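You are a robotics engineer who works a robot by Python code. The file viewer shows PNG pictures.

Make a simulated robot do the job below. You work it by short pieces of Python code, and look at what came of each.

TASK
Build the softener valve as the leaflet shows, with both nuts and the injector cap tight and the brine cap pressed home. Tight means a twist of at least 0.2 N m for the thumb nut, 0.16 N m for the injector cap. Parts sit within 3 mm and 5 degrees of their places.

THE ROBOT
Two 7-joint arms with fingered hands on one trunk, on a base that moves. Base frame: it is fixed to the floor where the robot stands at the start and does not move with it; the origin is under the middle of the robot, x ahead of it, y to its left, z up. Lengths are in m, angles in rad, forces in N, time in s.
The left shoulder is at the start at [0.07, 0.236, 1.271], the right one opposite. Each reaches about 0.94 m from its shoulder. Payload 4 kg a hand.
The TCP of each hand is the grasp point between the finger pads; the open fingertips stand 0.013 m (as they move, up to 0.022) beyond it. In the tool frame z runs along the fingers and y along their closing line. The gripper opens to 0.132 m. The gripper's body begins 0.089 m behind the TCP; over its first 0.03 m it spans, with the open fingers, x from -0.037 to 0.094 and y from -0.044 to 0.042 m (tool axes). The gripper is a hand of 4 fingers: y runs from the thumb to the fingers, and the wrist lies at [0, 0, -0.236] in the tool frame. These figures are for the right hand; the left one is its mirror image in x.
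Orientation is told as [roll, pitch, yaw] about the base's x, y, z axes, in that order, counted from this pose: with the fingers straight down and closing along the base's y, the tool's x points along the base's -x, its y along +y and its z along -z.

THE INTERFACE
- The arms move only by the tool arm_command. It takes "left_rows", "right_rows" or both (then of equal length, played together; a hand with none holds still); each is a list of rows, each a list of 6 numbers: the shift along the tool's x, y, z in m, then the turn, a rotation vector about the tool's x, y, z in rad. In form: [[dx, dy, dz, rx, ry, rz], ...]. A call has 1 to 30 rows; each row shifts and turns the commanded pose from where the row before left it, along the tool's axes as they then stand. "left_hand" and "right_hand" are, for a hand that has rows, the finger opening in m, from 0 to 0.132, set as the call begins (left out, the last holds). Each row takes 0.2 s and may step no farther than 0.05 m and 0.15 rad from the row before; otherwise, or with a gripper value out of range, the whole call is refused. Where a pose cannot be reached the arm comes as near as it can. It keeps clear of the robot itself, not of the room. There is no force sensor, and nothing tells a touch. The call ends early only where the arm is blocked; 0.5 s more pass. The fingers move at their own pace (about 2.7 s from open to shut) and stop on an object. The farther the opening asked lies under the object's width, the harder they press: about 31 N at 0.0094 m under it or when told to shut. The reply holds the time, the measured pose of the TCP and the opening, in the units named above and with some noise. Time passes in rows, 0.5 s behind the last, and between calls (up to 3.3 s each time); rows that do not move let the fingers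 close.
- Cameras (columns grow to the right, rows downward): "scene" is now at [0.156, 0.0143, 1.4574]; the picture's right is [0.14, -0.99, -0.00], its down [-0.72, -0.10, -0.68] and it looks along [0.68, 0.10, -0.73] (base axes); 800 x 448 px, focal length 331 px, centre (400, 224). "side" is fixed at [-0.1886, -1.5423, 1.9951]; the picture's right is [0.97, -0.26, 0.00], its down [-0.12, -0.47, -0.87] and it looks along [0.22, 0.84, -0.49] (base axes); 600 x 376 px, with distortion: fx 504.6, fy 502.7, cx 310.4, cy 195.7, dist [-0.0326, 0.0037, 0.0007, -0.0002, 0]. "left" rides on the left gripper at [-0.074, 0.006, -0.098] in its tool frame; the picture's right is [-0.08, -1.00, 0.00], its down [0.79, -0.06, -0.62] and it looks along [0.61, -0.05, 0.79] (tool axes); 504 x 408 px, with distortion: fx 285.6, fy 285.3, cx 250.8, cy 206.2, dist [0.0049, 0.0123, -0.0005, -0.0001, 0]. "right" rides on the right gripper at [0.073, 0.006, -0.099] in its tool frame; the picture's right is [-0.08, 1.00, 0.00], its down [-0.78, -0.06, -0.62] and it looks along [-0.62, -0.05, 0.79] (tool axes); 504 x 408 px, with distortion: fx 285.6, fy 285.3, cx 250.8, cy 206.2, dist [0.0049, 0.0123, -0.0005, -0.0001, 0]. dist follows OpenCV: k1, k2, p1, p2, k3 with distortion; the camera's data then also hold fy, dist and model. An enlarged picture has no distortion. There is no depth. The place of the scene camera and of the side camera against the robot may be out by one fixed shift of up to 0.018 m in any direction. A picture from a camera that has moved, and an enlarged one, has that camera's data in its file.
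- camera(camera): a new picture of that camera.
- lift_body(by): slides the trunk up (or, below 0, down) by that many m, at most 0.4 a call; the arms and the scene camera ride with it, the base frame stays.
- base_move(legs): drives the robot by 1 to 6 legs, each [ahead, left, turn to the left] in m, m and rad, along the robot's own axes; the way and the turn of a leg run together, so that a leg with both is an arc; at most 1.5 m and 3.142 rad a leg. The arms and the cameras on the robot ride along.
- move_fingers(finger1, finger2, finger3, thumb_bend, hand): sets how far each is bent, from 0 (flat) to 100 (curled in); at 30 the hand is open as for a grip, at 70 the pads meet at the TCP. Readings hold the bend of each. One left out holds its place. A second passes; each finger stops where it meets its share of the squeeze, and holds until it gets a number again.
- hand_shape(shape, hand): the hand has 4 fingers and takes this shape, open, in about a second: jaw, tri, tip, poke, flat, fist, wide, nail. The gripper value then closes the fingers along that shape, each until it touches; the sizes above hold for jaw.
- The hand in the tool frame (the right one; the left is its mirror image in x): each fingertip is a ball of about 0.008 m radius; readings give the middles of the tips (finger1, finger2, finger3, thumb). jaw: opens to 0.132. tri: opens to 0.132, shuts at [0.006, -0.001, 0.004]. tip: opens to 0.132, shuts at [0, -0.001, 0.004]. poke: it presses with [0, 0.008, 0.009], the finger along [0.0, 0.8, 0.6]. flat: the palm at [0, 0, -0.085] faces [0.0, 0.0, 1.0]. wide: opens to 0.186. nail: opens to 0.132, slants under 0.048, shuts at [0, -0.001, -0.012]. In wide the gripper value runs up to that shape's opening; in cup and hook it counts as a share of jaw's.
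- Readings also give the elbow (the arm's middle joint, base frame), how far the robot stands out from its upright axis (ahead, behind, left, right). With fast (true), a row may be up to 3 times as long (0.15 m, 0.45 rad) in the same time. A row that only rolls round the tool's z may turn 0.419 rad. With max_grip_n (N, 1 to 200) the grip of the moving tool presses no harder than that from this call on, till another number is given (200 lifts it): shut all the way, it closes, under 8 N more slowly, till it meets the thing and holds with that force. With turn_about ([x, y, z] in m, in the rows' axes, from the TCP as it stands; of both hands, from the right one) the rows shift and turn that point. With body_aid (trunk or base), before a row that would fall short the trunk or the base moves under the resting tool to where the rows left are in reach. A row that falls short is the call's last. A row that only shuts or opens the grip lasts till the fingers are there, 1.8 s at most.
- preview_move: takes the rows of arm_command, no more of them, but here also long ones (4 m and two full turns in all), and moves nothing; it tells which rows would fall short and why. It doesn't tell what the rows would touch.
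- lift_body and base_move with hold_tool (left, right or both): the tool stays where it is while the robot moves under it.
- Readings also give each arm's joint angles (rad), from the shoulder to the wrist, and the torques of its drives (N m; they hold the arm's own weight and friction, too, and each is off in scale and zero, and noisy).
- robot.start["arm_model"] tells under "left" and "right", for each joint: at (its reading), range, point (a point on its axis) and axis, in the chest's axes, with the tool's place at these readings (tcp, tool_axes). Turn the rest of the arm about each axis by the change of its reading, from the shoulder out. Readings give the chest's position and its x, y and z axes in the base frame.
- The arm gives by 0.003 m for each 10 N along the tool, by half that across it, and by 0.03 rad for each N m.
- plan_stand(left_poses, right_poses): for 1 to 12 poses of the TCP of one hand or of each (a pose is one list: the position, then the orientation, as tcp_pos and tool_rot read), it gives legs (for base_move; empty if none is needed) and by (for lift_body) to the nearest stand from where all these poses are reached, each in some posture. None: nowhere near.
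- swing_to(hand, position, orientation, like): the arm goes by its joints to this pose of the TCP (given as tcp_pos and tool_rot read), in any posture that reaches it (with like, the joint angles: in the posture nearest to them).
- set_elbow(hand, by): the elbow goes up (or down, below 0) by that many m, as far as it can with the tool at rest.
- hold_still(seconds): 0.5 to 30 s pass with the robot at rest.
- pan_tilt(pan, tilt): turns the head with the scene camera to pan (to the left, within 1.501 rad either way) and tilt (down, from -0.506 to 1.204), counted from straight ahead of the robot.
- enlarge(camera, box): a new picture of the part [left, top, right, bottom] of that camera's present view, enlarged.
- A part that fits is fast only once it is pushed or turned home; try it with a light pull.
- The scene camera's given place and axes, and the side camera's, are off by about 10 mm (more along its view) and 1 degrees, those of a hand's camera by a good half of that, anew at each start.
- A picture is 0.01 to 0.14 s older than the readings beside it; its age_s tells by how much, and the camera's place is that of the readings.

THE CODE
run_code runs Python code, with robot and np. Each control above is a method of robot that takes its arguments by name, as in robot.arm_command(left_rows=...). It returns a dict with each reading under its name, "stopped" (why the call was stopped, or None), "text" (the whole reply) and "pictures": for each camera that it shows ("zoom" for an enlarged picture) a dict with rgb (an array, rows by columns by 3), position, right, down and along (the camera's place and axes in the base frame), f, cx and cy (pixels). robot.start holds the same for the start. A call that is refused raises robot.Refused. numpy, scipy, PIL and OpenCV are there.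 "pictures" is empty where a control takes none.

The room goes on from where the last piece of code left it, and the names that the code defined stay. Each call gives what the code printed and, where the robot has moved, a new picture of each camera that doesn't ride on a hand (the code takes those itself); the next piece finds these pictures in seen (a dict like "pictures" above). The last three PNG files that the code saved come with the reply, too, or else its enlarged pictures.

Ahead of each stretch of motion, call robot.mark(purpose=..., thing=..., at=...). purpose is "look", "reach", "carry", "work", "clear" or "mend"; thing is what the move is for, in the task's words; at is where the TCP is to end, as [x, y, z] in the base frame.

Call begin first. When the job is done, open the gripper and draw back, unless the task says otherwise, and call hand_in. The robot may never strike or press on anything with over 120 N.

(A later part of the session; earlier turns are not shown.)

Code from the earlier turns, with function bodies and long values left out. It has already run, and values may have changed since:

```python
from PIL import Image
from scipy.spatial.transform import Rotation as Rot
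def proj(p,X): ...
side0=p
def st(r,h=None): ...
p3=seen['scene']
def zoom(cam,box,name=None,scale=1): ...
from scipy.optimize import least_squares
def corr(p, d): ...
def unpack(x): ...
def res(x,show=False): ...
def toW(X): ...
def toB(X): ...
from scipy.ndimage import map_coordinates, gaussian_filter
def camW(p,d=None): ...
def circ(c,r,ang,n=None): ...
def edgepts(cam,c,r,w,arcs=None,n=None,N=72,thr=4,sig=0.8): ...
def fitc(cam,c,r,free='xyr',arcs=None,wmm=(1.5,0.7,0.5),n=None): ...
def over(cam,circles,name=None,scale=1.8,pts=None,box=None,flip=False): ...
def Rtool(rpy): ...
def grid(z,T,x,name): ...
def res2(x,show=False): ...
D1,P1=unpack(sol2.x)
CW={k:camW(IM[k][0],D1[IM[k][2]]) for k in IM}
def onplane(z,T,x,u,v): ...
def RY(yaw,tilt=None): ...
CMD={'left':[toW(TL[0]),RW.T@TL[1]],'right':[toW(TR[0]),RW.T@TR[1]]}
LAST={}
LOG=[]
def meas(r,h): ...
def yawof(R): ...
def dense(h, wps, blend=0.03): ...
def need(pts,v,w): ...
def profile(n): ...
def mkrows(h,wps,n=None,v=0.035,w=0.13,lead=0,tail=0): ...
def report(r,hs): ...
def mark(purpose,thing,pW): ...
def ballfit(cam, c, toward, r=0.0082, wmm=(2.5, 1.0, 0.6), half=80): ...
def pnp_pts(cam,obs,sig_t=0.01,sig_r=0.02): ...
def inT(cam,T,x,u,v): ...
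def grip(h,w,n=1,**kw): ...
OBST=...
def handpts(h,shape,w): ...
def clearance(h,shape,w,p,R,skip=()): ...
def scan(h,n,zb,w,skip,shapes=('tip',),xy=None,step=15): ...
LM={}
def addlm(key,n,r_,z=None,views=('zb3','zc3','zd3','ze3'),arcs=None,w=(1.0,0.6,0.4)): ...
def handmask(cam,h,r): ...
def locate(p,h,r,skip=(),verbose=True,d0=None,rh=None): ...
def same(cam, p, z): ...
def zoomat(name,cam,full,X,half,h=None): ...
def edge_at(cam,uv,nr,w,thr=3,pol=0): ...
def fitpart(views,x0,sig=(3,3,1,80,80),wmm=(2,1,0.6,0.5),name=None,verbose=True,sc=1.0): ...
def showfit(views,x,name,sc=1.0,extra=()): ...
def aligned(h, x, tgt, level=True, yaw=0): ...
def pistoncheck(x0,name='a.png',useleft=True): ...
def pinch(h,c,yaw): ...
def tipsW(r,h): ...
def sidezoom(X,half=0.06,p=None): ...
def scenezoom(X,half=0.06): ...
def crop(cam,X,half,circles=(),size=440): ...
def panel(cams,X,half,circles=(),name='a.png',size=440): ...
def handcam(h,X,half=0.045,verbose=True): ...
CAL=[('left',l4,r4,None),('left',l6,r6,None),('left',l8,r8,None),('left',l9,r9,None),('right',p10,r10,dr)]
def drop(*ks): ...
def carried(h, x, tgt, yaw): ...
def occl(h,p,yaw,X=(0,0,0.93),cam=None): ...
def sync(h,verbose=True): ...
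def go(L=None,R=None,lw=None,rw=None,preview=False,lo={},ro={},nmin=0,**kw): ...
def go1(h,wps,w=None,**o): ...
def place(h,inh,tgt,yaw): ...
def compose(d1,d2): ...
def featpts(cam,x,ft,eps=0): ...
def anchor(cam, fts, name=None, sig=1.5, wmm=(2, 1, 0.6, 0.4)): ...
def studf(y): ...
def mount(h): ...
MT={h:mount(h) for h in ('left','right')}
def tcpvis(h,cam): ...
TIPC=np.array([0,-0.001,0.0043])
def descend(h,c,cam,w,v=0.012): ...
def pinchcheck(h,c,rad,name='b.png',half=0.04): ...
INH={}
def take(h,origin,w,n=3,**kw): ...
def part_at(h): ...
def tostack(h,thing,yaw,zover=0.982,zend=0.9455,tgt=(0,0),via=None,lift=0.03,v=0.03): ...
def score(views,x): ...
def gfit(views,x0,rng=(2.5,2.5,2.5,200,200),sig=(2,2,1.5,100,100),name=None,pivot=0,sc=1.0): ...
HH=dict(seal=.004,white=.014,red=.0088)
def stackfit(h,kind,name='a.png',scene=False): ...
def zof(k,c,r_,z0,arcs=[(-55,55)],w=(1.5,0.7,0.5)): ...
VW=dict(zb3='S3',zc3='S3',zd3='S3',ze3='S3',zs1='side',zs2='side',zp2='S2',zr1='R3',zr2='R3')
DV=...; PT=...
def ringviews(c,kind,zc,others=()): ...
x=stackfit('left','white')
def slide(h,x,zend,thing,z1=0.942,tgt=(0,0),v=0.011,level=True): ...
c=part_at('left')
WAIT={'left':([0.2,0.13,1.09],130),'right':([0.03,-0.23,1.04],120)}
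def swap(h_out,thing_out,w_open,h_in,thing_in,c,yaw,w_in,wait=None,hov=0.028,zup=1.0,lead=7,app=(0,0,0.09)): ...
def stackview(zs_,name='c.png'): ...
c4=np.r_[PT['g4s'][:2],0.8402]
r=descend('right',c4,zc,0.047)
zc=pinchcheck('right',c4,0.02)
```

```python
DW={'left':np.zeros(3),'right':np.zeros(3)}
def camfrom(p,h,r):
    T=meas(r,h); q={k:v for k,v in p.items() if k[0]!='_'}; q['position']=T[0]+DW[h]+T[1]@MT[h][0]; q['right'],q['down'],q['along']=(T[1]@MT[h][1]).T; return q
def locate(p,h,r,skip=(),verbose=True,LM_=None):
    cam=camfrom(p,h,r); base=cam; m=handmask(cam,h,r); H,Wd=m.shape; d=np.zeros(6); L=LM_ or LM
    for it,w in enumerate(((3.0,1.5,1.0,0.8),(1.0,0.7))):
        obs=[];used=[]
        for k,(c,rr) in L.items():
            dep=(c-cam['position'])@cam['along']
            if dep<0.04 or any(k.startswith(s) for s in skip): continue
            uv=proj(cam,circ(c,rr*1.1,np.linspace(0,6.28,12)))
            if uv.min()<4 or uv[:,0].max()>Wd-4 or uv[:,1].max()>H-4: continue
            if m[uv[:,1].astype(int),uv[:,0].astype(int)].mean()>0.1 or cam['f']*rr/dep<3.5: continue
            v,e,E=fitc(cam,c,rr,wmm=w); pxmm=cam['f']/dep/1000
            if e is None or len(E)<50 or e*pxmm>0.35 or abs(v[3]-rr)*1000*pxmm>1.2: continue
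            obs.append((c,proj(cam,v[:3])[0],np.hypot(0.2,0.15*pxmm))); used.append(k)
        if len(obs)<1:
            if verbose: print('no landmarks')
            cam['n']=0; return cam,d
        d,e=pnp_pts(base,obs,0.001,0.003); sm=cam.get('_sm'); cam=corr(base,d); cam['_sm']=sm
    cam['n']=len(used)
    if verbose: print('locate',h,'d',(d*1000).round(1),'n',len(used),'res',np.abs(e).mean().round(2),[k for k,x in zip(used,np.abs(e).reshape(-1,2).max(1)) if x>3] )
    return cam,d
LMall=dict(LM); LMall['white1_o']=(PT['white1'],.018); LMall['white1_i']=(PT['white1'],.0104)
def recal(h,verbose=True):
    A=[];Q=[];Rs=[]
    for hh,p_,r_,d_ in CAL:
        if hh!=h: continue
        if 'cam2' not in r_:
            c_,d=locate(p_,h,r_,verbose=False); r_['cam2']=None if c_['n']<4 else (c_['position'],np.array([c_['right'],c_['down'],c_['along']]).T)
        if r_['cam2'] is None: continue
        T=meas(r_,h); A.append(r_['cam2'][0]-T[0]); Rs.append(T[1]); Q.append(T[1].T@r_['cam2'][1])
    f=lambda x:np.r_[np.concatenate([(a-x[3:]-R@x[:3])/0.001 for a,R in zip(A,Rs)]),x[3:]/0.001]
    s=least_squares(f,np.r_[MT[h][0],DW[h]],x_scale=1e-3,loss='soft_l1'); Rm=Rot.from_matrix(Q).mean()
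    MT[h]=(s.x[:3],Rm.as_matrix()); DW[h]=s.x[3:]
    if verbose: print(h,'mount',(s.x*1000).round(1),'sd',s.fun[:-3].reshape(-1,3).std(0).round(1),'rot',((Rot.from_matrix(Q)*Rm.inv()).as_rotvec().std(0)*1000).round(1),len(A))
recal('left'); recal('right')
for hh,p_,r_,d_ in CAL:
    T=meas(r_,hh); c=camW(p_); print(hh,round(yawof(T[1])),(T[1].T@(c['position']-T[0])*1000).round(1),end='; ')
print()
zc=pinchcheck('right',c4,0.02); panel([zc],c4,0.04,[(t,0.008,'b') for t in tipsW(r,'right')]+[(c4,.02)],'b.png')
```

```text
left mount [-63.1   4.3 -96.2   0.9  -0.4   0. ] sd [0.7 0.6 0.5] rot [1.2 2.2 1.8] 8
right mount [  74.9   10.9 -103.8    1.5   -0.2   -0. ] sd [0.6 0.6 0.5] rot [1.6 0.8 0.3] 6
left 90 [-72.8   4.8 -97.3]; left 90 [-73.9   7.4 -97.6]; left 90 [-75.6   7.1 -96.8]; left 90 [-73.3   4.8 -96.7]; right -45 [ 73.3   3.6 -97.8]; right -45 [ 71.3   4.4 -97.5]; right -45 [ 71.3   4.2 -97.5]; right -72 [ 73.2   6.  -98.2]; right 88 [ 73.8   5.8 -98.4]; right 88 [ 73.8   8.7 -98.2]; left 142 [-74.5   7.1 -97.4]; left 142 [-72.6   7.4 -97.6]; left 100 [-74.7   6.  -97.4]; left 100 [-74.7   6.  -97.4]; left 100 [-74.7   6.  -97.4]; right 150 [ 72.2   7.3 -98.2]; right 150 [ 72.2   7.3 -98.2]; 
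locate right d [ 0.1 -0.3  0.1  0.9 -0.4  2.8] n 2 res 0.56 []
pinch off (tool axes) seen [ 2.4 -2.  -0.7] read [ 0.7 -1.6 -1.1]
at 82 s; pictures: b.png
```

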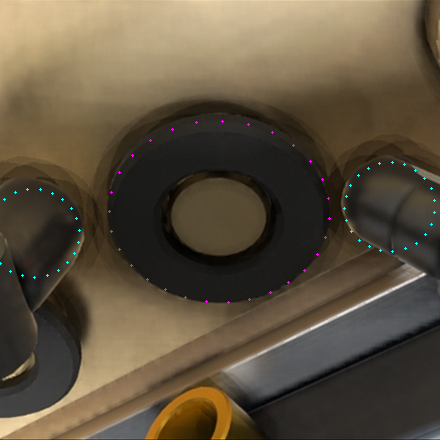

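```python
def ballfit2(cam,c,toward,r,half=95):
    if cam.get('_sm') is None: cam['_sm']=gaussian_filter(cam['rgb'].astype(float),(0.8,0.8,0))
    im=cam['_sm'].mean(2); c=np.array(c,float)
    for wm in (3,1.5,0.8):
        n=c-cam['position']; n/=np.linalg.norm(n); e1=toward-n*(toward@n); e1/=np.linalg.norm(e1); e2=np.cross(n,e1)
        a=np.radians(np.linspace(-half,half,31)); s=np.linspace(-wm,wm,41)/1000; offs=[];keep=[]
        for i,an in enumerate(a):
            q=proj(cam,c+(r+s)[:,None]*(np.cos(an)*e1+np.sin(an)*e2))-0.5
            pr=map_coordinates(im,[q[:,1],q[:,0]],order=1); g=gaussian_filter(np.gradient(pr),2); j=np.argmax(g)
            if 1<j<39 and pr[-1]-pr[0]>8: offs.append(s[j]); keep.append(i)
        if len(keep)<20: return None
        A=np.c_[np.cos(a[keep]),np.sin(a[keep]),np.ones(len(keep))]; o=np.array(offs)
        so=least_squares(lambda x:(A@x-o)*1000,[0,0,0],loss='cauchy',f_scale=0.15); c=c+so.x[0]*e1+so.x[1]*e2; r+=so.x[2]
    return c,r,float(np.median(np.abs(so.fun)))
MF={}
for h in ('left','right'):
    ob=[]
    for hh,p_,r_,d_ in CAL:
        if hh!=h: continue
        q={k:v for k,v in p_.items() if k[0]!='_'}; q['position']=MT[h][0]; q['right'],q['down'],q['along']=MT[h][1].T
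        for i in (1,3):
            t=np.array(r_[h+'_fingertips'][i]); b=ballfit2(q,t,np.array([0,-np.sign(t[1])*0.7,1]),0.0075 if i==1 else 0.0084)
            if b and b[2]<0.15: ob.append((t,b[0],b[1],i))
    def f(x):
        return np.concatenate([np.cross(t-MT[h][0]-x,(b-MT[h][0])/np.linalg.norm(b-MT[h][0]))/0.0004 for t,b,_,_ in ob]+[x/0.002])
    s=least_squares(f,np.zeros(3),loss='soft_l1',x_scale=1e-3); MF[h]=MT[h][0]+s.x
    print(h,len(ob),(s.x*1000).round(1),'radii',[round(np.median([o[2] for o in ob if o[3]==i])*1000,2) for i in (1,3)],'res',np.abs(s.fun).mean().round(2),[((b-t)*1000).round(1).tolist() for t,b,_,i in ob][:8])
def tcpvis(h,cam):
    Rc=np.array([cam['right'],cam['down'],cam['along']]).T; R=Rc@MT[h][1].T
    return cam['position']-R@MF[h],R
zc=pinchcheck('right',c4,0.02)
```

```text
left 16 [1.  0.4 1. ] radii [np.float64(7.71), np.float64(9.69)] res 0.81 [[-0.2, 0.2, 0.1], [0.2, 0.0, -0.1], [-0.1, 0.9, -0.0], [-0.3, 0.1, 0.2], [-0.9, 1.5, 0.3], [-0.5, -0.6, 0.1], [0.3, -0.8, -0.4], [-0.4, -0.2, 0.3]]
right 4 [ 0.7 -0.2  0.4] radii [np.float64(7.81), np.float64(8.8)] res 1.09 [[-0.8, 0.2, -0.6], [0.5, 0.4, 0.5], [-0.5, -1.5, -0.9], [-1.0, 0.9, -0.3]]
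locate right d [ 0.1 -0.3  0.1  0.9 -0.3  2.7] n 2 res 0.56 []
pinch off (tool axes) seen [ 1.7 -1.7 -1.1] read [ 0.7 -1.6 -1.1]
at 82 s; pictures: 221_zoom.png
```

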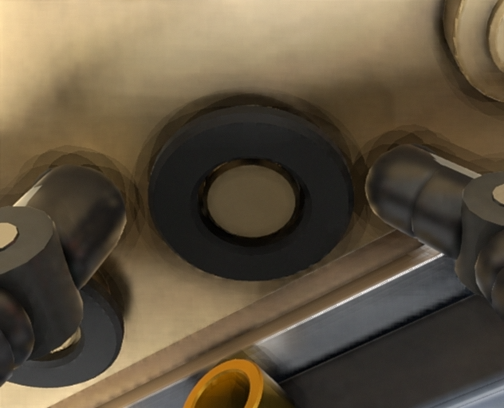

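```python
def seetips(h,zc,name=None,c=None):
    Tv=tcpvis(h,zc); out=[]; cs=[]
    for i in (1,3):
        t=np.array(LAST[h+'_fingertips'][i]); X=Tv[0]+Tv[1]@t
        b=ballfit2(zc,X,Tv[1]@np.array([0,-np.sign(t[1])*0.7,1]),0.0077 if i==1 else 0.0087,half=85)
        if b is None: out.append(None); continue
        out.append((Tv[1].T@(b[0]-X)*1000).round(1).tolist()+[round(b[1]*1000,1),round(b[2],2)]); cs.append((b[0],b[1],'b'))
    print('tips seen minus model',out)
    if name: panel([zc],c,0.045,cs,name,size=500)
seetips('right',zc,'a.png',c4); print(LAST['right_fingertips'])
```

```text
tips seen minus model [None, [1.6, 0.1, 1.1, np.float64(9.2), 0.2]]
[[0.0233, 0.1016, -0.0113], [-0.0006, 0.0312, 0.0053], [-0.0233, 0.1006, -0.0108], [0.0001, -0.0333, 0.0044]]
at 82 s; pictures: a.png
```

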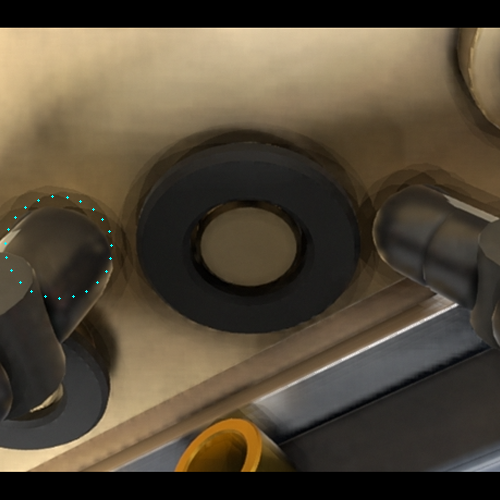

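```python
def pinchcheck(h,c,rad=None,half=0.04):
    zc=handcam(h,c,half); Tv=tcpvis(h,zc); Tm=meas(LAST,h)
    a=Tv[0]+Tv[1]@TIPC-c; b=Tm[0]+DW[h]+Tm[1]@(TIPC+MT[h][0]-MF[h])-c
    print('pinch off (tool axes) seen',(Tv[1].T@a*1000).round(1),'read',(Tm[1].T@b*1000).round(1)); POFF[h]=0.7*a+0.3*b; return zc
POFF={}
def descend(h,c,cam,w,v=0.012):
    Tm=meas(LAST,h); Tv=tcpvis(h,cam); a=Tm[0]+DW[h]+Tm[1]@(TIPC+MT[h][0]-MF[h]); b=Tv[0]+Tv[1]@TIPC
    print('tips read',(a*1000).round(1),'seen',(b*1000).round(1),'aim',(np.array(c)*1000).round(1))
    d=np.array(c)-(0.3*a+0.7*b); p,R=CMD[h]
    return go1(h,[(p+[d[0],d[1],d[2]*0.4],R,0.004),(p+d,R)],w,v=v)
def take(h,origin,w,n=3,trim=True,**kw):
    p,R=CMD[h]; d=-POFF.get(h,np.zeros(3)) if trim else np.zeros(3)
    if np.linalg.norm(d)<0.0008: d=np.zeros(3)
    r=robot.arm_command(**{h+'_rows':[[*map(float,R.T@d),0.,0.,0.]]+[[0.]*6]*(n-1),h+'_hand':w},**kw); CMD[h]=[p+d,R]
    LOG.append((dict((k,[CMD[k][0].copy(),CMD[k][1].copy()]) for k in CMD),{k:v for k,v in r.items() if k!='pictures'}))
    report(r,[h]); print('  tips',(np.array(r[h+'_fingertips'])[[1,3]]*1000).round(1).tolist())
    INH[h]=R.T@(np.array(origin)-CMD[h][0]); POFF[h]=np.zeros(3); return r
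zc=pinchcheck('right',c4)
take('right',np.r_[c4[:2],0.8375],0.035); OBST.pop('g4')
r=tostack('right','seal',100)
x=stackfit('right','seal')
```

```text
locate right d [ 0.1 -0.3  0.1  0.9 -0.4  2.8] n 2 res 0.57 []
pinch off (tool axes) seen [ 1.7 -1.8 -1.1] read [ 1.4 -1.8 -1.4]
t83.0 right W [ 87.2 -72.1 844.4] yaw 150.1 err [-0.1 -0.3 -0.2] [-4. -0.  2.] w 37.1 q [ 1.81  0.19 -2.26  1.84 -0.9   0.06 -0.98] zc 1.2712
  tips [[0.2, 23.7, 3.5], [0.1, -27.7, 3.6]]
t86.0 right W [ -3.    1.8 954.8] yaw 99.8 err [-0.9  0.1  2.2] [-3.  4. -3.] w 37.1 q [ 1.93  0.1  -1.92  2.06 -1.13  0.17  0.25] zc 1.2706
  tips [[-0.4, 25.0, 5.1], [-0.2, -28.7, 3.5]]
locate right d [ 0.1 -0.7 -0.5  2.3 -0.5 -7.6] n 4 res 0.68 []
anchor shift [ 0.35 -0.91  1.08]
global [ -0.9  -0.3 947.5 -23.6 -11.1] 3.49
fit [ -1.1   -0.52 947.81  -0.96   1.72] sd [0.09 0.06 0.06 6.16 4.88] res [(-0.01, 0.13, 17), (0.01, 0.03, 16), (0.16, 0.16, 19), (0.14, 0.14, 18), (0.03, 0.09, 16), (0.25, 0.49, 14), (0.02, 0.12, 21), (0.02, 0.18, 19)]
at 86 s; pictures: scene, side, a.png
```

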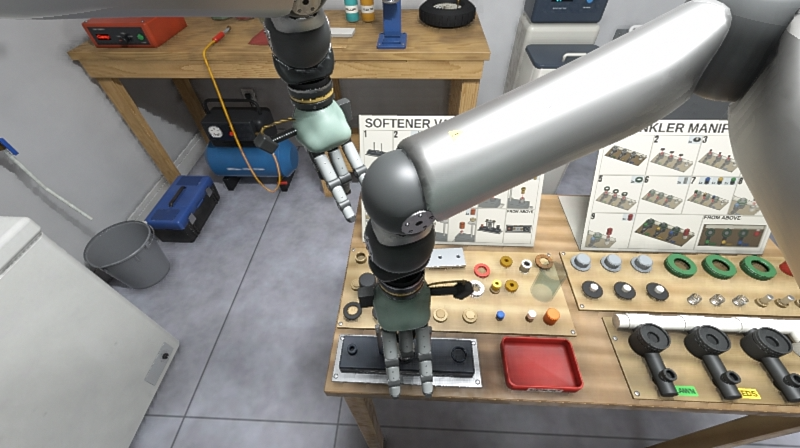

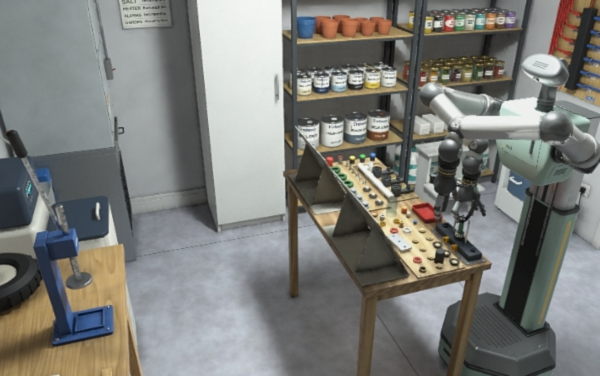

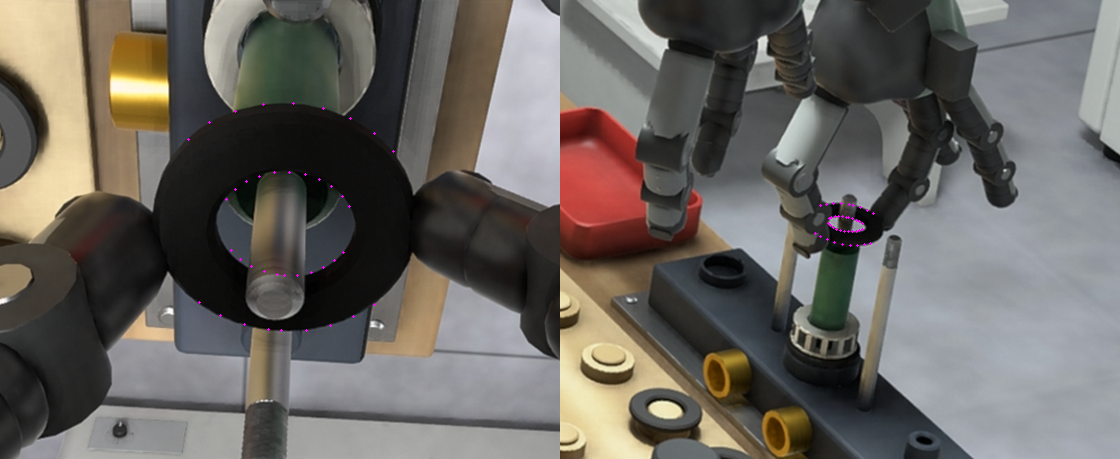

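```python
RY0=RY
def RY(yaw,tilt=None,lev=-0.031): return RY0(yaw,tilt)@Rot.from_rotvec([lev,0,0]).as_matrix()
def pinch(h,c,yaw):
    R=RY(yaw); return np.array(c,float)-R@TIPC-DW[h],R
r=slide('right',x,0.8895,'seal',level=False)
cr1=np.r_[PT['red1'][:2],0.838]
print([(y,round(1000*clearance('left','tip',0.044,cr1+[0,0,.004],RY(y),['red1'])[0])) for y in range(105,165,5)])
r=swap('right','seal',0.048,'left','red spacer',cr1,130,0.046,app=(0,0.03,0.09))
zc=handcam('left',cr1,0.05)
stackview([(.8905,.019)])
mark('reach','red spacer',cr1+[0,0,0.004])
r=descend('left',cr1,zc,0.043)
zc=pinchcheck('left',cr1); panel([zc,sidezoom(cr1),scenezoom(cr1)],cr1,0.04,[(t+DW['left'],0.008,'b') for t in tipsW(r,'left')]+[(PT['red1'],.018)],'b.png')
```

```text
t88.1 right W [  0.    0.7 893.5] yaw 99.8 err [ 1.  -1.6 -0.8] [-3.  4. -3.] w 37.0 q [ 1.82  0.05 -2.03  2.   -1.07  0.05  0.2 ] zc 1.2712
  tips [[0.2, 26.0, 5.0], [-0.2, -28.7, 3.5]]
[(105, 1), (110, 6), (115, 8), (120, 7), (125, 7), (130, 9), (135, 12), (140, 9), (145, 7), (150, 6), (155, 5), (160, 2)]
t90.0 right W [  0.2   0.7 893.7] yaw 99.8 err [ 1.2 -1.6 -0.6] [-3.  4. -3.] w 46.9 q [ 1.82  0.05 -2.03  2.   -1.07  0.05  0.2 ] zc 1.2712
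  tips [[22.7, 101.4, -11.8], [0.7, 31.6, 5.1], [-23.0, 99.5, -8.8], [-0.2, -33.6, 4.5]] [1.0, 56.0, 4.0, 56.0]
t94.6 left W [213.7  46.7 871.1] yaw 130.0 err [ 0.9 -0.4  0.8] [ 3. -2. -1.] w 45.0 q [ 1.74  0.12 -2.19  1.3  -1.02  0.34  0.3 ] zc 1.2695
t94.6 right W [  29.3 -228.2 1038.7] yaw 120.1 err [-0.7  1.8 -1.3] [-3.  5.  2.] w 46.9 q [ 2.24  0.79 -2.07  2.32 -1.28  0.36 -0.59] zc 1.2695
locate left d [ 0.8 -0.2 -0.8 -1.6 -0.1 -1.9] n 5 res 0.19 []
tips read [214.9  47.9 867.8] seen [215.2  48.7 868.3] aim [214.4  47.2 838. ]
t96.0 left W [214.3  47.7 842.3] yaw 130.0 err [2.2 1.9 2.1] [ 4. -7. -1.] w 43.8 q [ 1.69  0.1  -2.21  1.26 -0.99  0.31  0.29] zc 1.2708
locate left d [-1.3  0.2 -1.  -1.3 -0.8 -1.9] n 3 res 0.26 []
pinch off (tool axes) seen [-0.7 -0.5 -2. ] read [-0.5 -2.  -1. ]
at 96 s; pictures: scene, side, c.png, b.png
```

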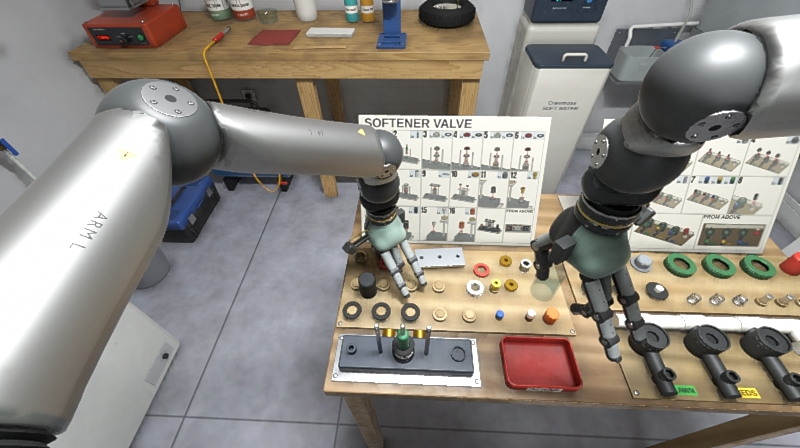

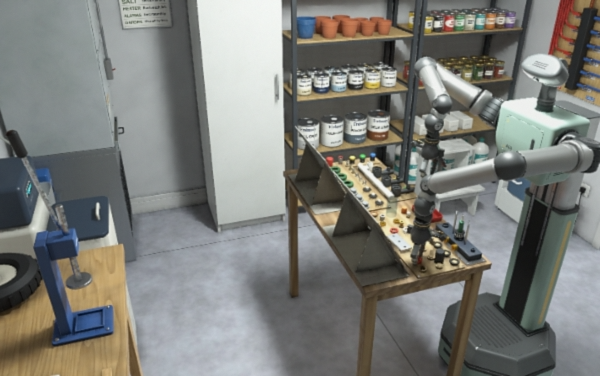

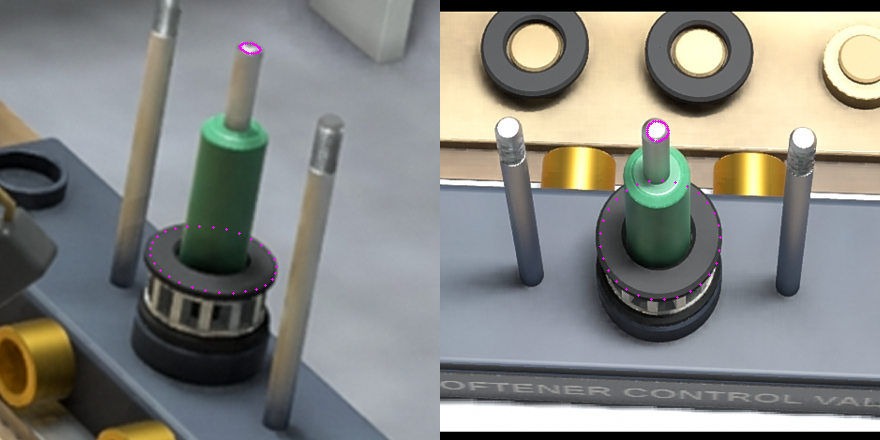

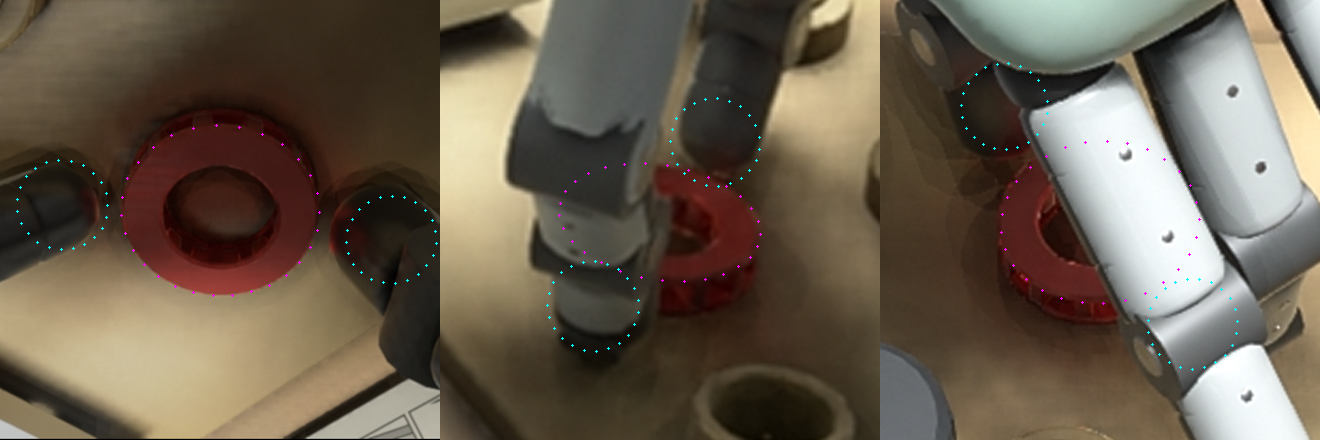

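```python
print(LAST['left_joint torques'],LOG[-2][1]['left_joint torques'],LAST['left_fingertips'])
POFF['left'][2]=0.0008
take('left',np.r_[cr1[:2],0.8294],0.031,n=3)
zc=handcam('left',cr1,0.04)
x=gfit(ringviews(cr1,'red',zc),[*cr1[:2],.8294,0,0],rng=(2,2,1,60,60),name='b.png')
drop('red1')
r=tostack('left','red spacer',112,lift=0.05)
x=stackfit('left','red')
```

```text
[16.16, -0.23, 6.5, -3.16, 0.16, -0.06, 0.06] [18.85, 1.65, 7.33, -3.83, -0.04, 0.0, 0.0] [[-0.0232, 0.1019, -0.0123], [-0.0006, 0.029, 0.0052], [0.0227, 0.103, -0.013], [0.0005, -0.031, 0.0032]]
t97.1 left W [213.6  45.3 844.6] yaw 130.0 err [1.9 0.6 5.2] [ 3. -8. -1.] w 31.8 q [ 1.69  0.1  -2.2   1.26 -0.99  0.31  0.29] zc 1.2708
  tips [[0.4, 17.8, 2.7], [0.0, -24.8, 3.5]]
locate left d [  0.1  -0.4  -1.   -0.9   0.9 -11.6] n 2 res 0.75 []
global [214.8  46.7 828.5 -16.9  27.3] 2.94
fit [215.16  46.35 827.72 -27.7   28.35] sd [ 0.21  0.23  0.41 13.15 13.01] res [(-0.04, 0.15, 37), (0.07, 0.1, 60), (-0.16, 0.16, 16)]
t100.6 left W [ -2.3  -0.  958.9] yaw 112.0 err [0.9 1.6 3.4] [-1.  4. -0.] w 31.4 q [ 1.96  0.22 -1.97  2.14 -1.09  0.18  0.66] zc 1.2705
  tips [[0.5, 22.4, 5.1], [0.0, -24.8, 3.5]]
locate left d [-0.2  0.2  0.8 -2.  -0.4 -2.7] n 14 res 0.92 ['b3']
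anchor shift [ 0.58 -0.44 -0.74]
global [  2.   -3.5 943.6  27.9 187.4] 2.29
fit [  1.85  -3.92 943.07  39.32 194.14] sd [0.1  0.13 0.11 9.83 9.42] res [(0.08, 0.17, 22), (0.05, 0.17, 42), (-0.28, 0.28, 4), (-0.1, 0.51, 27), (0.09, 0.29, 39), (-0.0, 0.19, 14)]
at 101 s; pictures: scene, side, b.png, a.png
```

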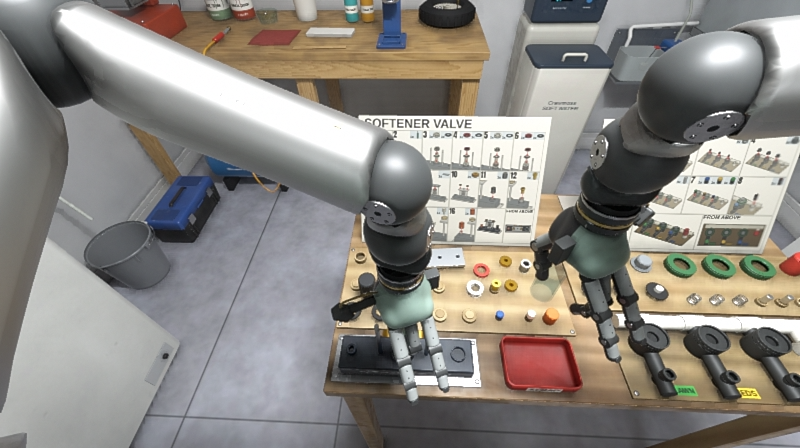

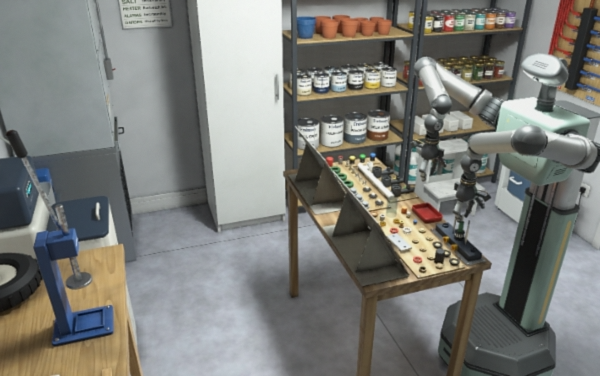

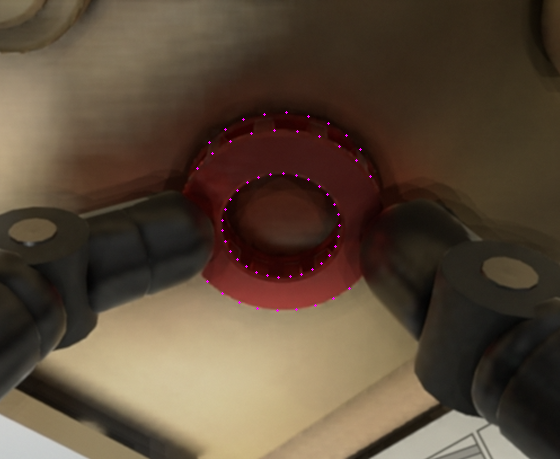

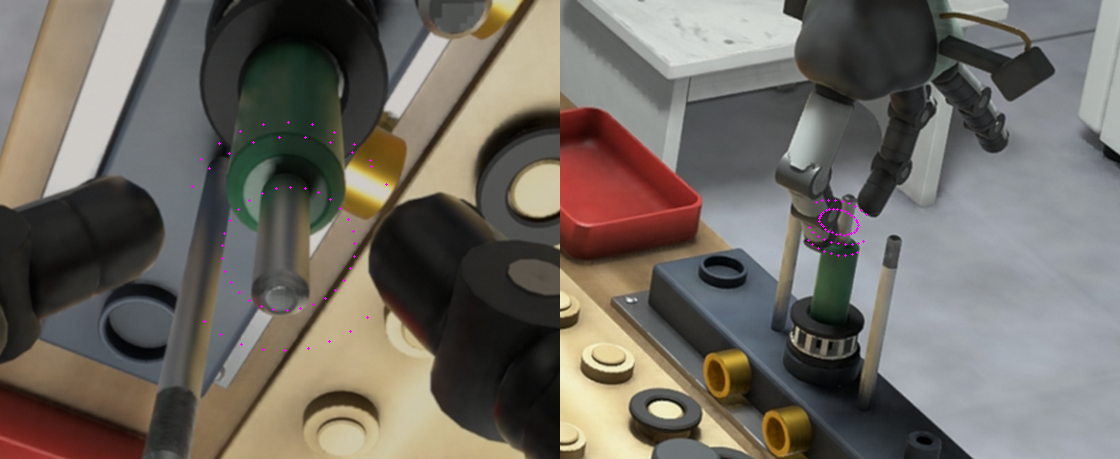

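```python
LM['red1_o']=(PT['red1'].copy(),.018); LM['red1_i']=(PT['red1'].copy(),.0104); OBST['red1']=(*PT['red1'][:2],.018,.8376)
zs=sidezoom(cr1); v,e,E=fitc(zs,PT['red1'],.0104,free='xy',wmm=(3,1.5,.7)); print('red1 now',(v*1000).round(1),e)
hv=pinch('left',cr1+[0,0,0.03],132); hv=(hv[0],RY0(132))
mark('mend','red spacer',hv[0])
r=robot.hand_shape(shape='nail',hand='left'); print(r['left_fingertips'],r['left_bend'])
p,R=CMD['left']
r=go1('left',[(p+[0,0,0.04],R,0.02),(hv[0]+[-0.02,0,0.11],RY0(130)),hv],0.045)
print(r['left_fingertips'],r['left_bend'])
zc=handcam('left',cr1+[0,0,0.015],0.05)
panel([zc,sidezoom(cr1),scenezoom(cr1)],cr1+[0,0,0.02],0.055,[(t+DW['left'],0.008,'b') for t in tipsW(r,'left')]+[(PT['red1'],.018)],'b.png')
```

```text
red1 now [212.5  45.8 837.6  10.4] 0.09532720694683619
[[-0.0232, 0.1011, -0.0119], [-0.0004, 0.0733, 0.0062], [0.0224, 0.1018, -0.0113], [0.0007, -0.0717, 0.005]] [2.0, 31.0, 1.0, 32.0]
t104.6 left W [213.1  46.7 874.4] yaw 131.9 err [ 0.3 -0.4  2.1] [ 6.  3. -2.] w 43.0 q [ 1.75  0.12 -2.18  1.33 -1.04  0.31  0.35] zc 1.27
[[-0.0232, 0.1009, -0.0116], [-0.0004, 0.03, -0.011], [0.0226, 0.0988, -0.0087], [0.0002, -0.0317, -0.0125]] [1.0, 60.0, 4.0, 42.0]
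locate left d [ 0.9  0.2 -0.7 -2.3 -3.9 -1.1] n 5 res 2.43 ['sB', 'red1_o', 'red1_i']
at 105 s; pictures: scene, side, b.png
```

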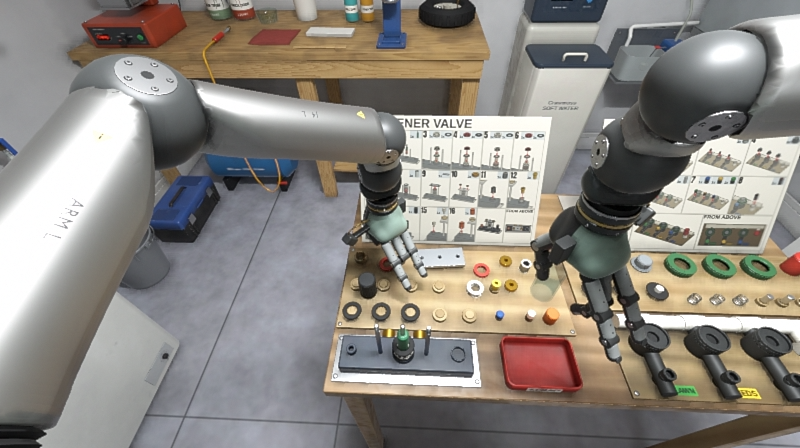

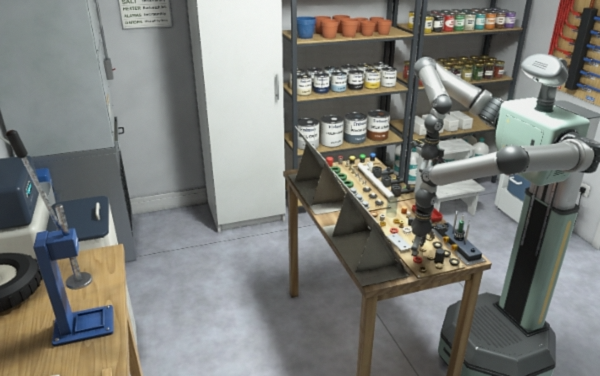

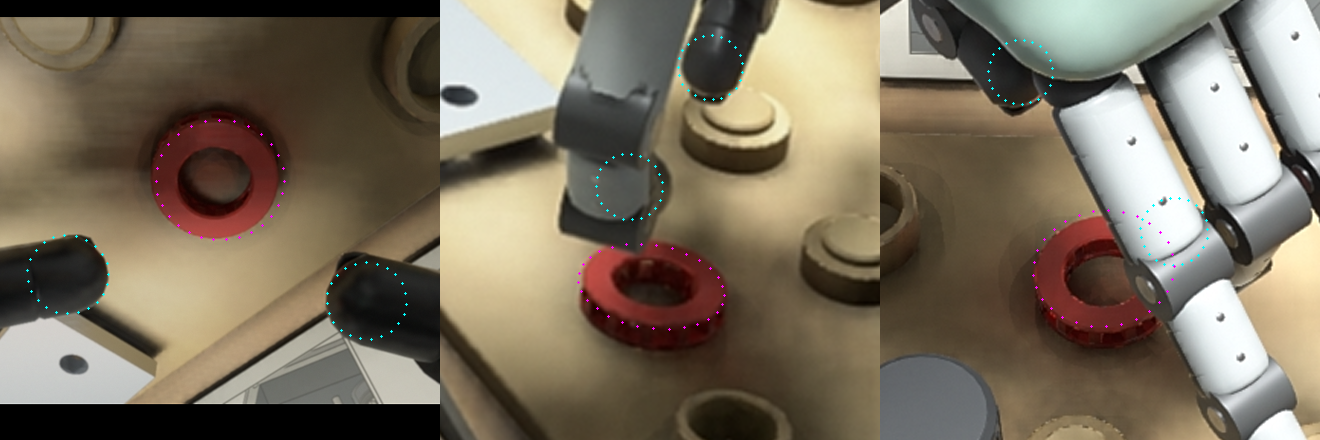

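```python
p=robot.camera(camera='left')['pictures']['left']; c,d=locate(p,'left',LAST,skip=('red1',)); Tv=tcpvis('left',c)
tp=[Tv[0]+Tv[1]@np.array(LAST['left_fingertips'][i]) for i in (1,3)]; ims=[]
for t in tp:
    z=zoomat('left',c,p,t,0.028); im=crop(z,t,0.026,[(t,0.008,'b')],520); ims.append((255*(im/255.)**0.55).astype(np.uint8))
Image.fromarray(np.concatenate(ims,1)).save('a.png')
pr=robot.camera(camera='right')['pictures']['right']; print(proj(camfrom(pr,'right',LAST),tp))
zS=scenezoom(np.mean(tp,0)); zs=sidezoom(np.mean(tp,0))
Image.fromarray((255*(np.concatenate([crop(k,np.mean(tp,0),0.045,[(t,0.008,'b') for t in tp],520) for k in (zS,zs)],1)/255.)**0.6).astype(np.uint8)).save('b.png')
```

```text
locate left d [-0.1  0.3 -1.  -1.   0.1 -3.4] n 3 res 0.1 []
[[ 24.2233 239.5406]
 [-21.9223 252.3691]]
at 105 s; pictures: a.png, b.png
```

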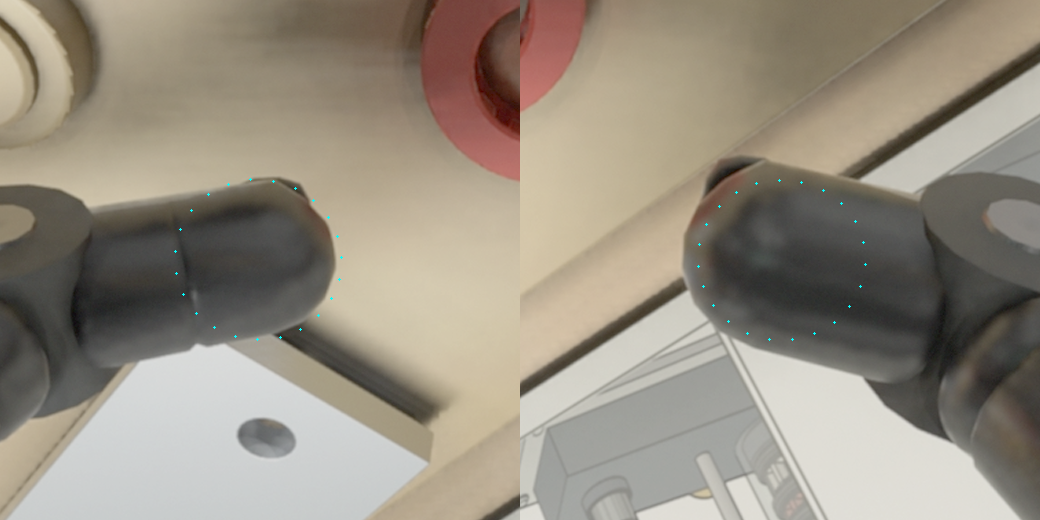

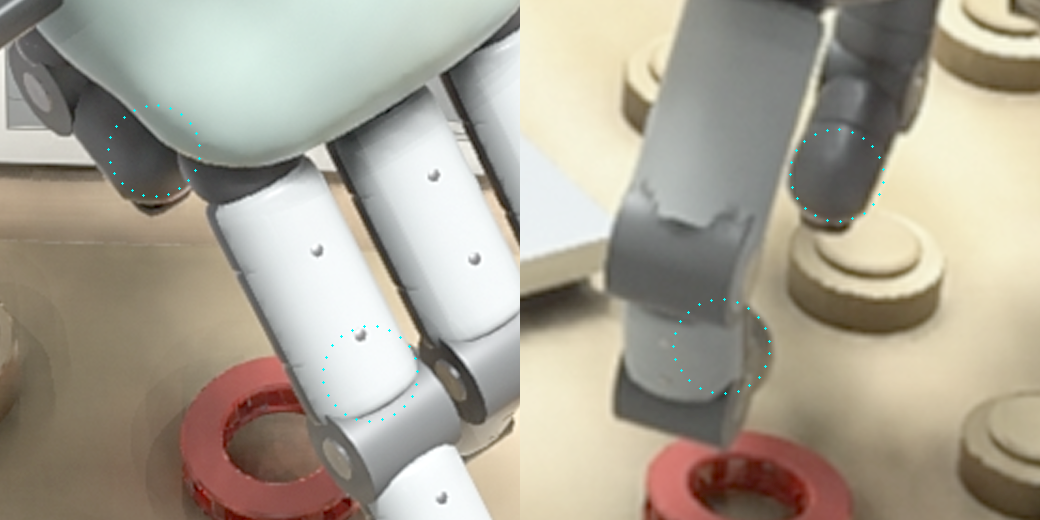

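```python
_hp=handpts
def handpts(h,shape,w,fy=0.1):
    if shape!='nail' and fy==0.1: return _hp(h,shape,w)
    P=_hp(h,'tip',w); y=w/2+0.008; rad=[.012,.012,.0105,.0083]; Q=[]
    if shape=='nail':
        ch=[np.array([[0,.028,-.085],[0,s*0+min(.06,y+.03),-.05],[0,y+.021,-.02],[0,y,-.0115]])*[1,s,1] for s in (1,-1)]
    else: ch=None
    fz=np.interp(fy,[.074,.088,.1],[.005,-.002,-.01])
    fl=[np.array([[x,.028,-.085],[x,np.interp(fy,[.074,.1],[.059,.063]),-.052],[x,np.interp(fy,[.074,.1],[.0705,.085]),np.interp(fy,[.074,.1],[-.018,-.027])],[x,fy,fz]]) for x in (-.023,.023)]
    for J in (ch or [])+fl:
        for i in range(3):
            for t in np.linspace(0,1,5): Q.append(np.r_[J[i]*(1-t)+J[i+1]*t,rad[i]*(1-t)+rad[i+1]*t])
    return np.r_[Q,P[60:]] if ch else np.r_[P[:30],Q,P[60:]]
def clear2(h,shape,w,p,R,skip=()):
    global handpts
    hp_=handpts; out=[]
    for fy in (0.1,0.09):
        handpts=lambda a,b,c_:hp_(a,b,c_,fy)
        try: out.append(clearance(h,shape,w,p,R,skip))
        finally: handpts=hp_
    return [(round(float(a)*1000),b) for a,b in out]
v,e,E=fitc(zoomat('left',c,p,PT['red1'],0.03),PT['red1'],.018,free='xy',wmm=(3,1.5,.7)); print(v*1000,e)
PT['red1']=v[:3].copy(); LM['red1_o']=(v[:3].copy(),.018); LM['red1_i']=(v[:3].copy(),.0104)
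OBST['peg_white1']=(.156,-.011,.0142,.8402)
for y in range(120,160,4): print(y,clear2('left','nail',0.045,np.r_[v[:2],0.8285],RY(y,lev=-0.035),['red1']))
sync('left')
for k in range(-6,-1): print(np.round(LOG[k][1]['t'],1),LOG[k][1]['left_joint torques'])
```

```text
[212.3923  46.1437 837.5612  18.    ] 0.047260262881257606
120 [(-2, 'peg_white1'), (-10, 'peg_white1')]
124 [(-2, 'peg_white1'), (-9, 'peg_white1')]
128 [(0, 'peg_white1'), (-8, 'peg_white1')]
132 [(3, 'peg_white1'), (-4, 'peg_white1')]
136 [(5, 'peg_white1'), (0, 'peg_white1')]
140 [(2, 'peg_white1'), (-5, 'peg_white1')]
144 [(-1, 'peg_white1'), (-9, 'peg_white1')]
148 [(-2, 'peg_white1'), (-10, 'peg_white1')]
152 [(-4, 'cup'), (-10, 'peg_white1')]
156 [(-6, 'cup'), (-9, 'peg_white1')]
sync left res 0.0003 dp [0.2 0.5 1.5] dr [-0.1 -2.2 -0. ]
90.0 [17.3, 0.44, 8.49, -5.71, -0.13, 0.02, -0.06]
94.6 [18.85, 1.65, 7.33, -3.83, -0.04, 0.0, 0.0]
96.0 [16.16, -0.23, 6.5, -3.16, 0.16, -0.06, 0.06]
97.1 [14.26, 0.65, 5.75, -1.96, 0.12, 0.46, 0.06]
100.6 [14.32, 2.71, 8.8, -2.0, 0.07, 0.0, 0.09]
at 105 s; pictures: scene, side, 271_zoom.png
```

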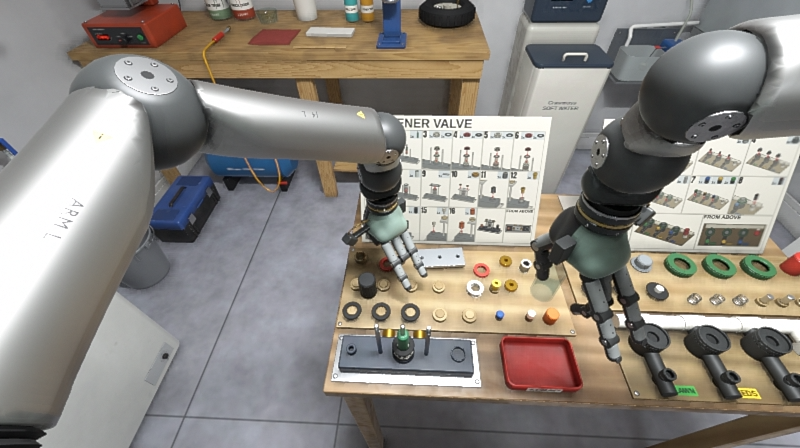

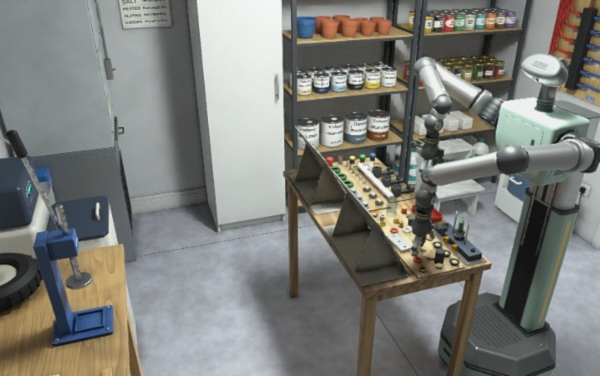

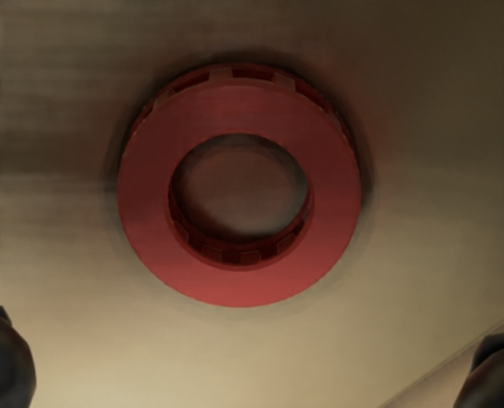

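```python
for cm,r_ in LOG:
    for h in ('left','right'):
        if r_[h+'_shape']!='jaw' and r_[h+'_grip_width']<0.04 and r_['t'] in (37.4,47.0,68.0,71.1,83.0,86.0,97.1,100.6): print(r_['t'],h,r_[h+'_bend'],(np.array(r_[h+'_fingertips'])[:,1:]*1000).round(1).tolist(),r_[h+'_joint torques'][4:])
r_=[x for c_,x in LOG if x['t']==97.1][0]; T=meas(r_,'left'); print(((np.array(r_['left_fingertips'])@T[1].T+T[0]+DW['left'])*1000).round(1))
r_=[x for c_,x in LOG if x['t']==96.0][0]; T=meas(r_,'left'); print(((np.array(r_['left_fingertips'])@T[1].T+T[0]+DW['left'])*1000).round(1))
```

```text
37.4 left [1.0, 67.0, 2.0, 65.0] [[102.1, -11.9], [14.3, 4.5], [100.8, -10.5], [-17.3, 2.4]] [-0.11, -0.03, 0.02]
47.0 right [1.0, 59.0, 1.0, 59.0] [[102.5, -12.5], [25.7, 5.6], [103.0, -12.7], [-28.1, 3.1]] [0.23, -0.16, 0.21]
68.0 left [13.0, 61.0, 13.0, 60.0] [[90.9, -2.8], [22.8, 4.9], [91.3, -3.5], [-24.2, 2.7]] [-0.08, -0.08, 0.04]
71.1 left [14.0, 61.0, 13.0, 60.0] [[90.9, -2.8], [24.4, 5.1], [91.2, -3.6], [-24.3, 2.9]] [0.02, -0.01, 0.08]
83.0 right [8.0, 61.0, 10.0, 59.0] [[95.7, -5.9], [23.7, 3.5], [92.8, -4.1], [-27.7, 3.6]] [-0.09, -0.17, 0.28]
86.0 right [9.0, 60.0, 16.0, 58.0] [[93.5, -5.8], [25.0, 5.1], [88.8, -1.7], [-28.7, 3.5]] [0.0, 0.03, 0.2]
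97.1 left [14.0, 65.0, 9.0, 60.0] [[89.8, -1.7], [17.8, 2.7], [94.8, -6.5], [-24.8, 3.5]] [0.12, 0.46, 0.06]
100.6 left [2.0, 61.0, 1.0, 61.0] [[101.1, -11.9], [22.4, 5.1], [101.8, -11.3], [-24.8, 3.5]] [0.07, 0.0, 0.09]
[[131.2   4.5 848.3]
 [201.1  33.1 842.3]
 [156.4 -33.2 853.4]
 [233.4  60.7 840.5]]
[[122.4  -0.2 856.9]
 [192.5  29.1 837.8]
 [151.1 -36.  857.7]
 [239.2  66.8 838.4]]
at 105 s; pictures: none, as the robot has not moved
```

```python
TIP0=TIPC.copy(); NAILC=np.array([0,-0.0009,-0.0117]); TIPC=NAILC
cr1=np.r_[PT['red1'][:2],0.8396]
zc=handcam('left',cr1,0.05); Tv=tcpvis('left',zc); b=Tv[0]+Tv[1]@TIPC; p,R=CMD['left']; print('tips',b*1000)
Rn=RY(136,lev=-0.035); pn=cr1-Rn@TIPC-(b-(p+R@TIPC))*np.array([1,1,0.5])
mark('mend','red spacer',pn)
r=go1('left',[(pn+[0,0,0.018],Rn,0.004),(pn,Rn)],0.045,v=0.010)
print(r['left_fingertips'],r['left_bend'],r['left_joint torques'])
zc=pinchcheck('left',cr1); panel([zc,sidezoom(cr1),scenezoom(cr1)],cr1,0.045,[(t+DW['left'],0.008,'b') for t in tipsW(r,'left')]+[(PT['red1'],.018)],'b.png')
```

```text
locate left d [-0.1 -0.  -1.  -1.9 -0.  -3.3] n 5 res 0.54 []
tips [213.8672  48.052  888.0405]
t106.7 left W [212.2  46.7 826.6] yaw 136.0 err [ 0.9  1.4 -0.1] [ 3. -1. -0.] w 43.0 q [ 1.64  0.1  -2.2   1.23 -0.98  0.28  0.37] zc 1.2771
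[[-0.0232, 0.1009, -0.0116], [-0.0004, 0.03, -0.011], [0.0226, 0.0967, -0.0072], [0.0002, -0.0317, -0.0125]] [1.0, 60.0, 5.0, 42.0] [19.0, 1.14, 7.98, -2.83, -0.13, -0.06, 0.06]
locate left d [-0.5  0.4 -1.  -1.6 -0.5 -2. ] n 3 res 0.81 []
pinch off (tool axes) seen [-0.7 -1.7 -0.8] read [-0.6 -2.3  0.3]
at 107 s; pictures: scene, side, b.png
```

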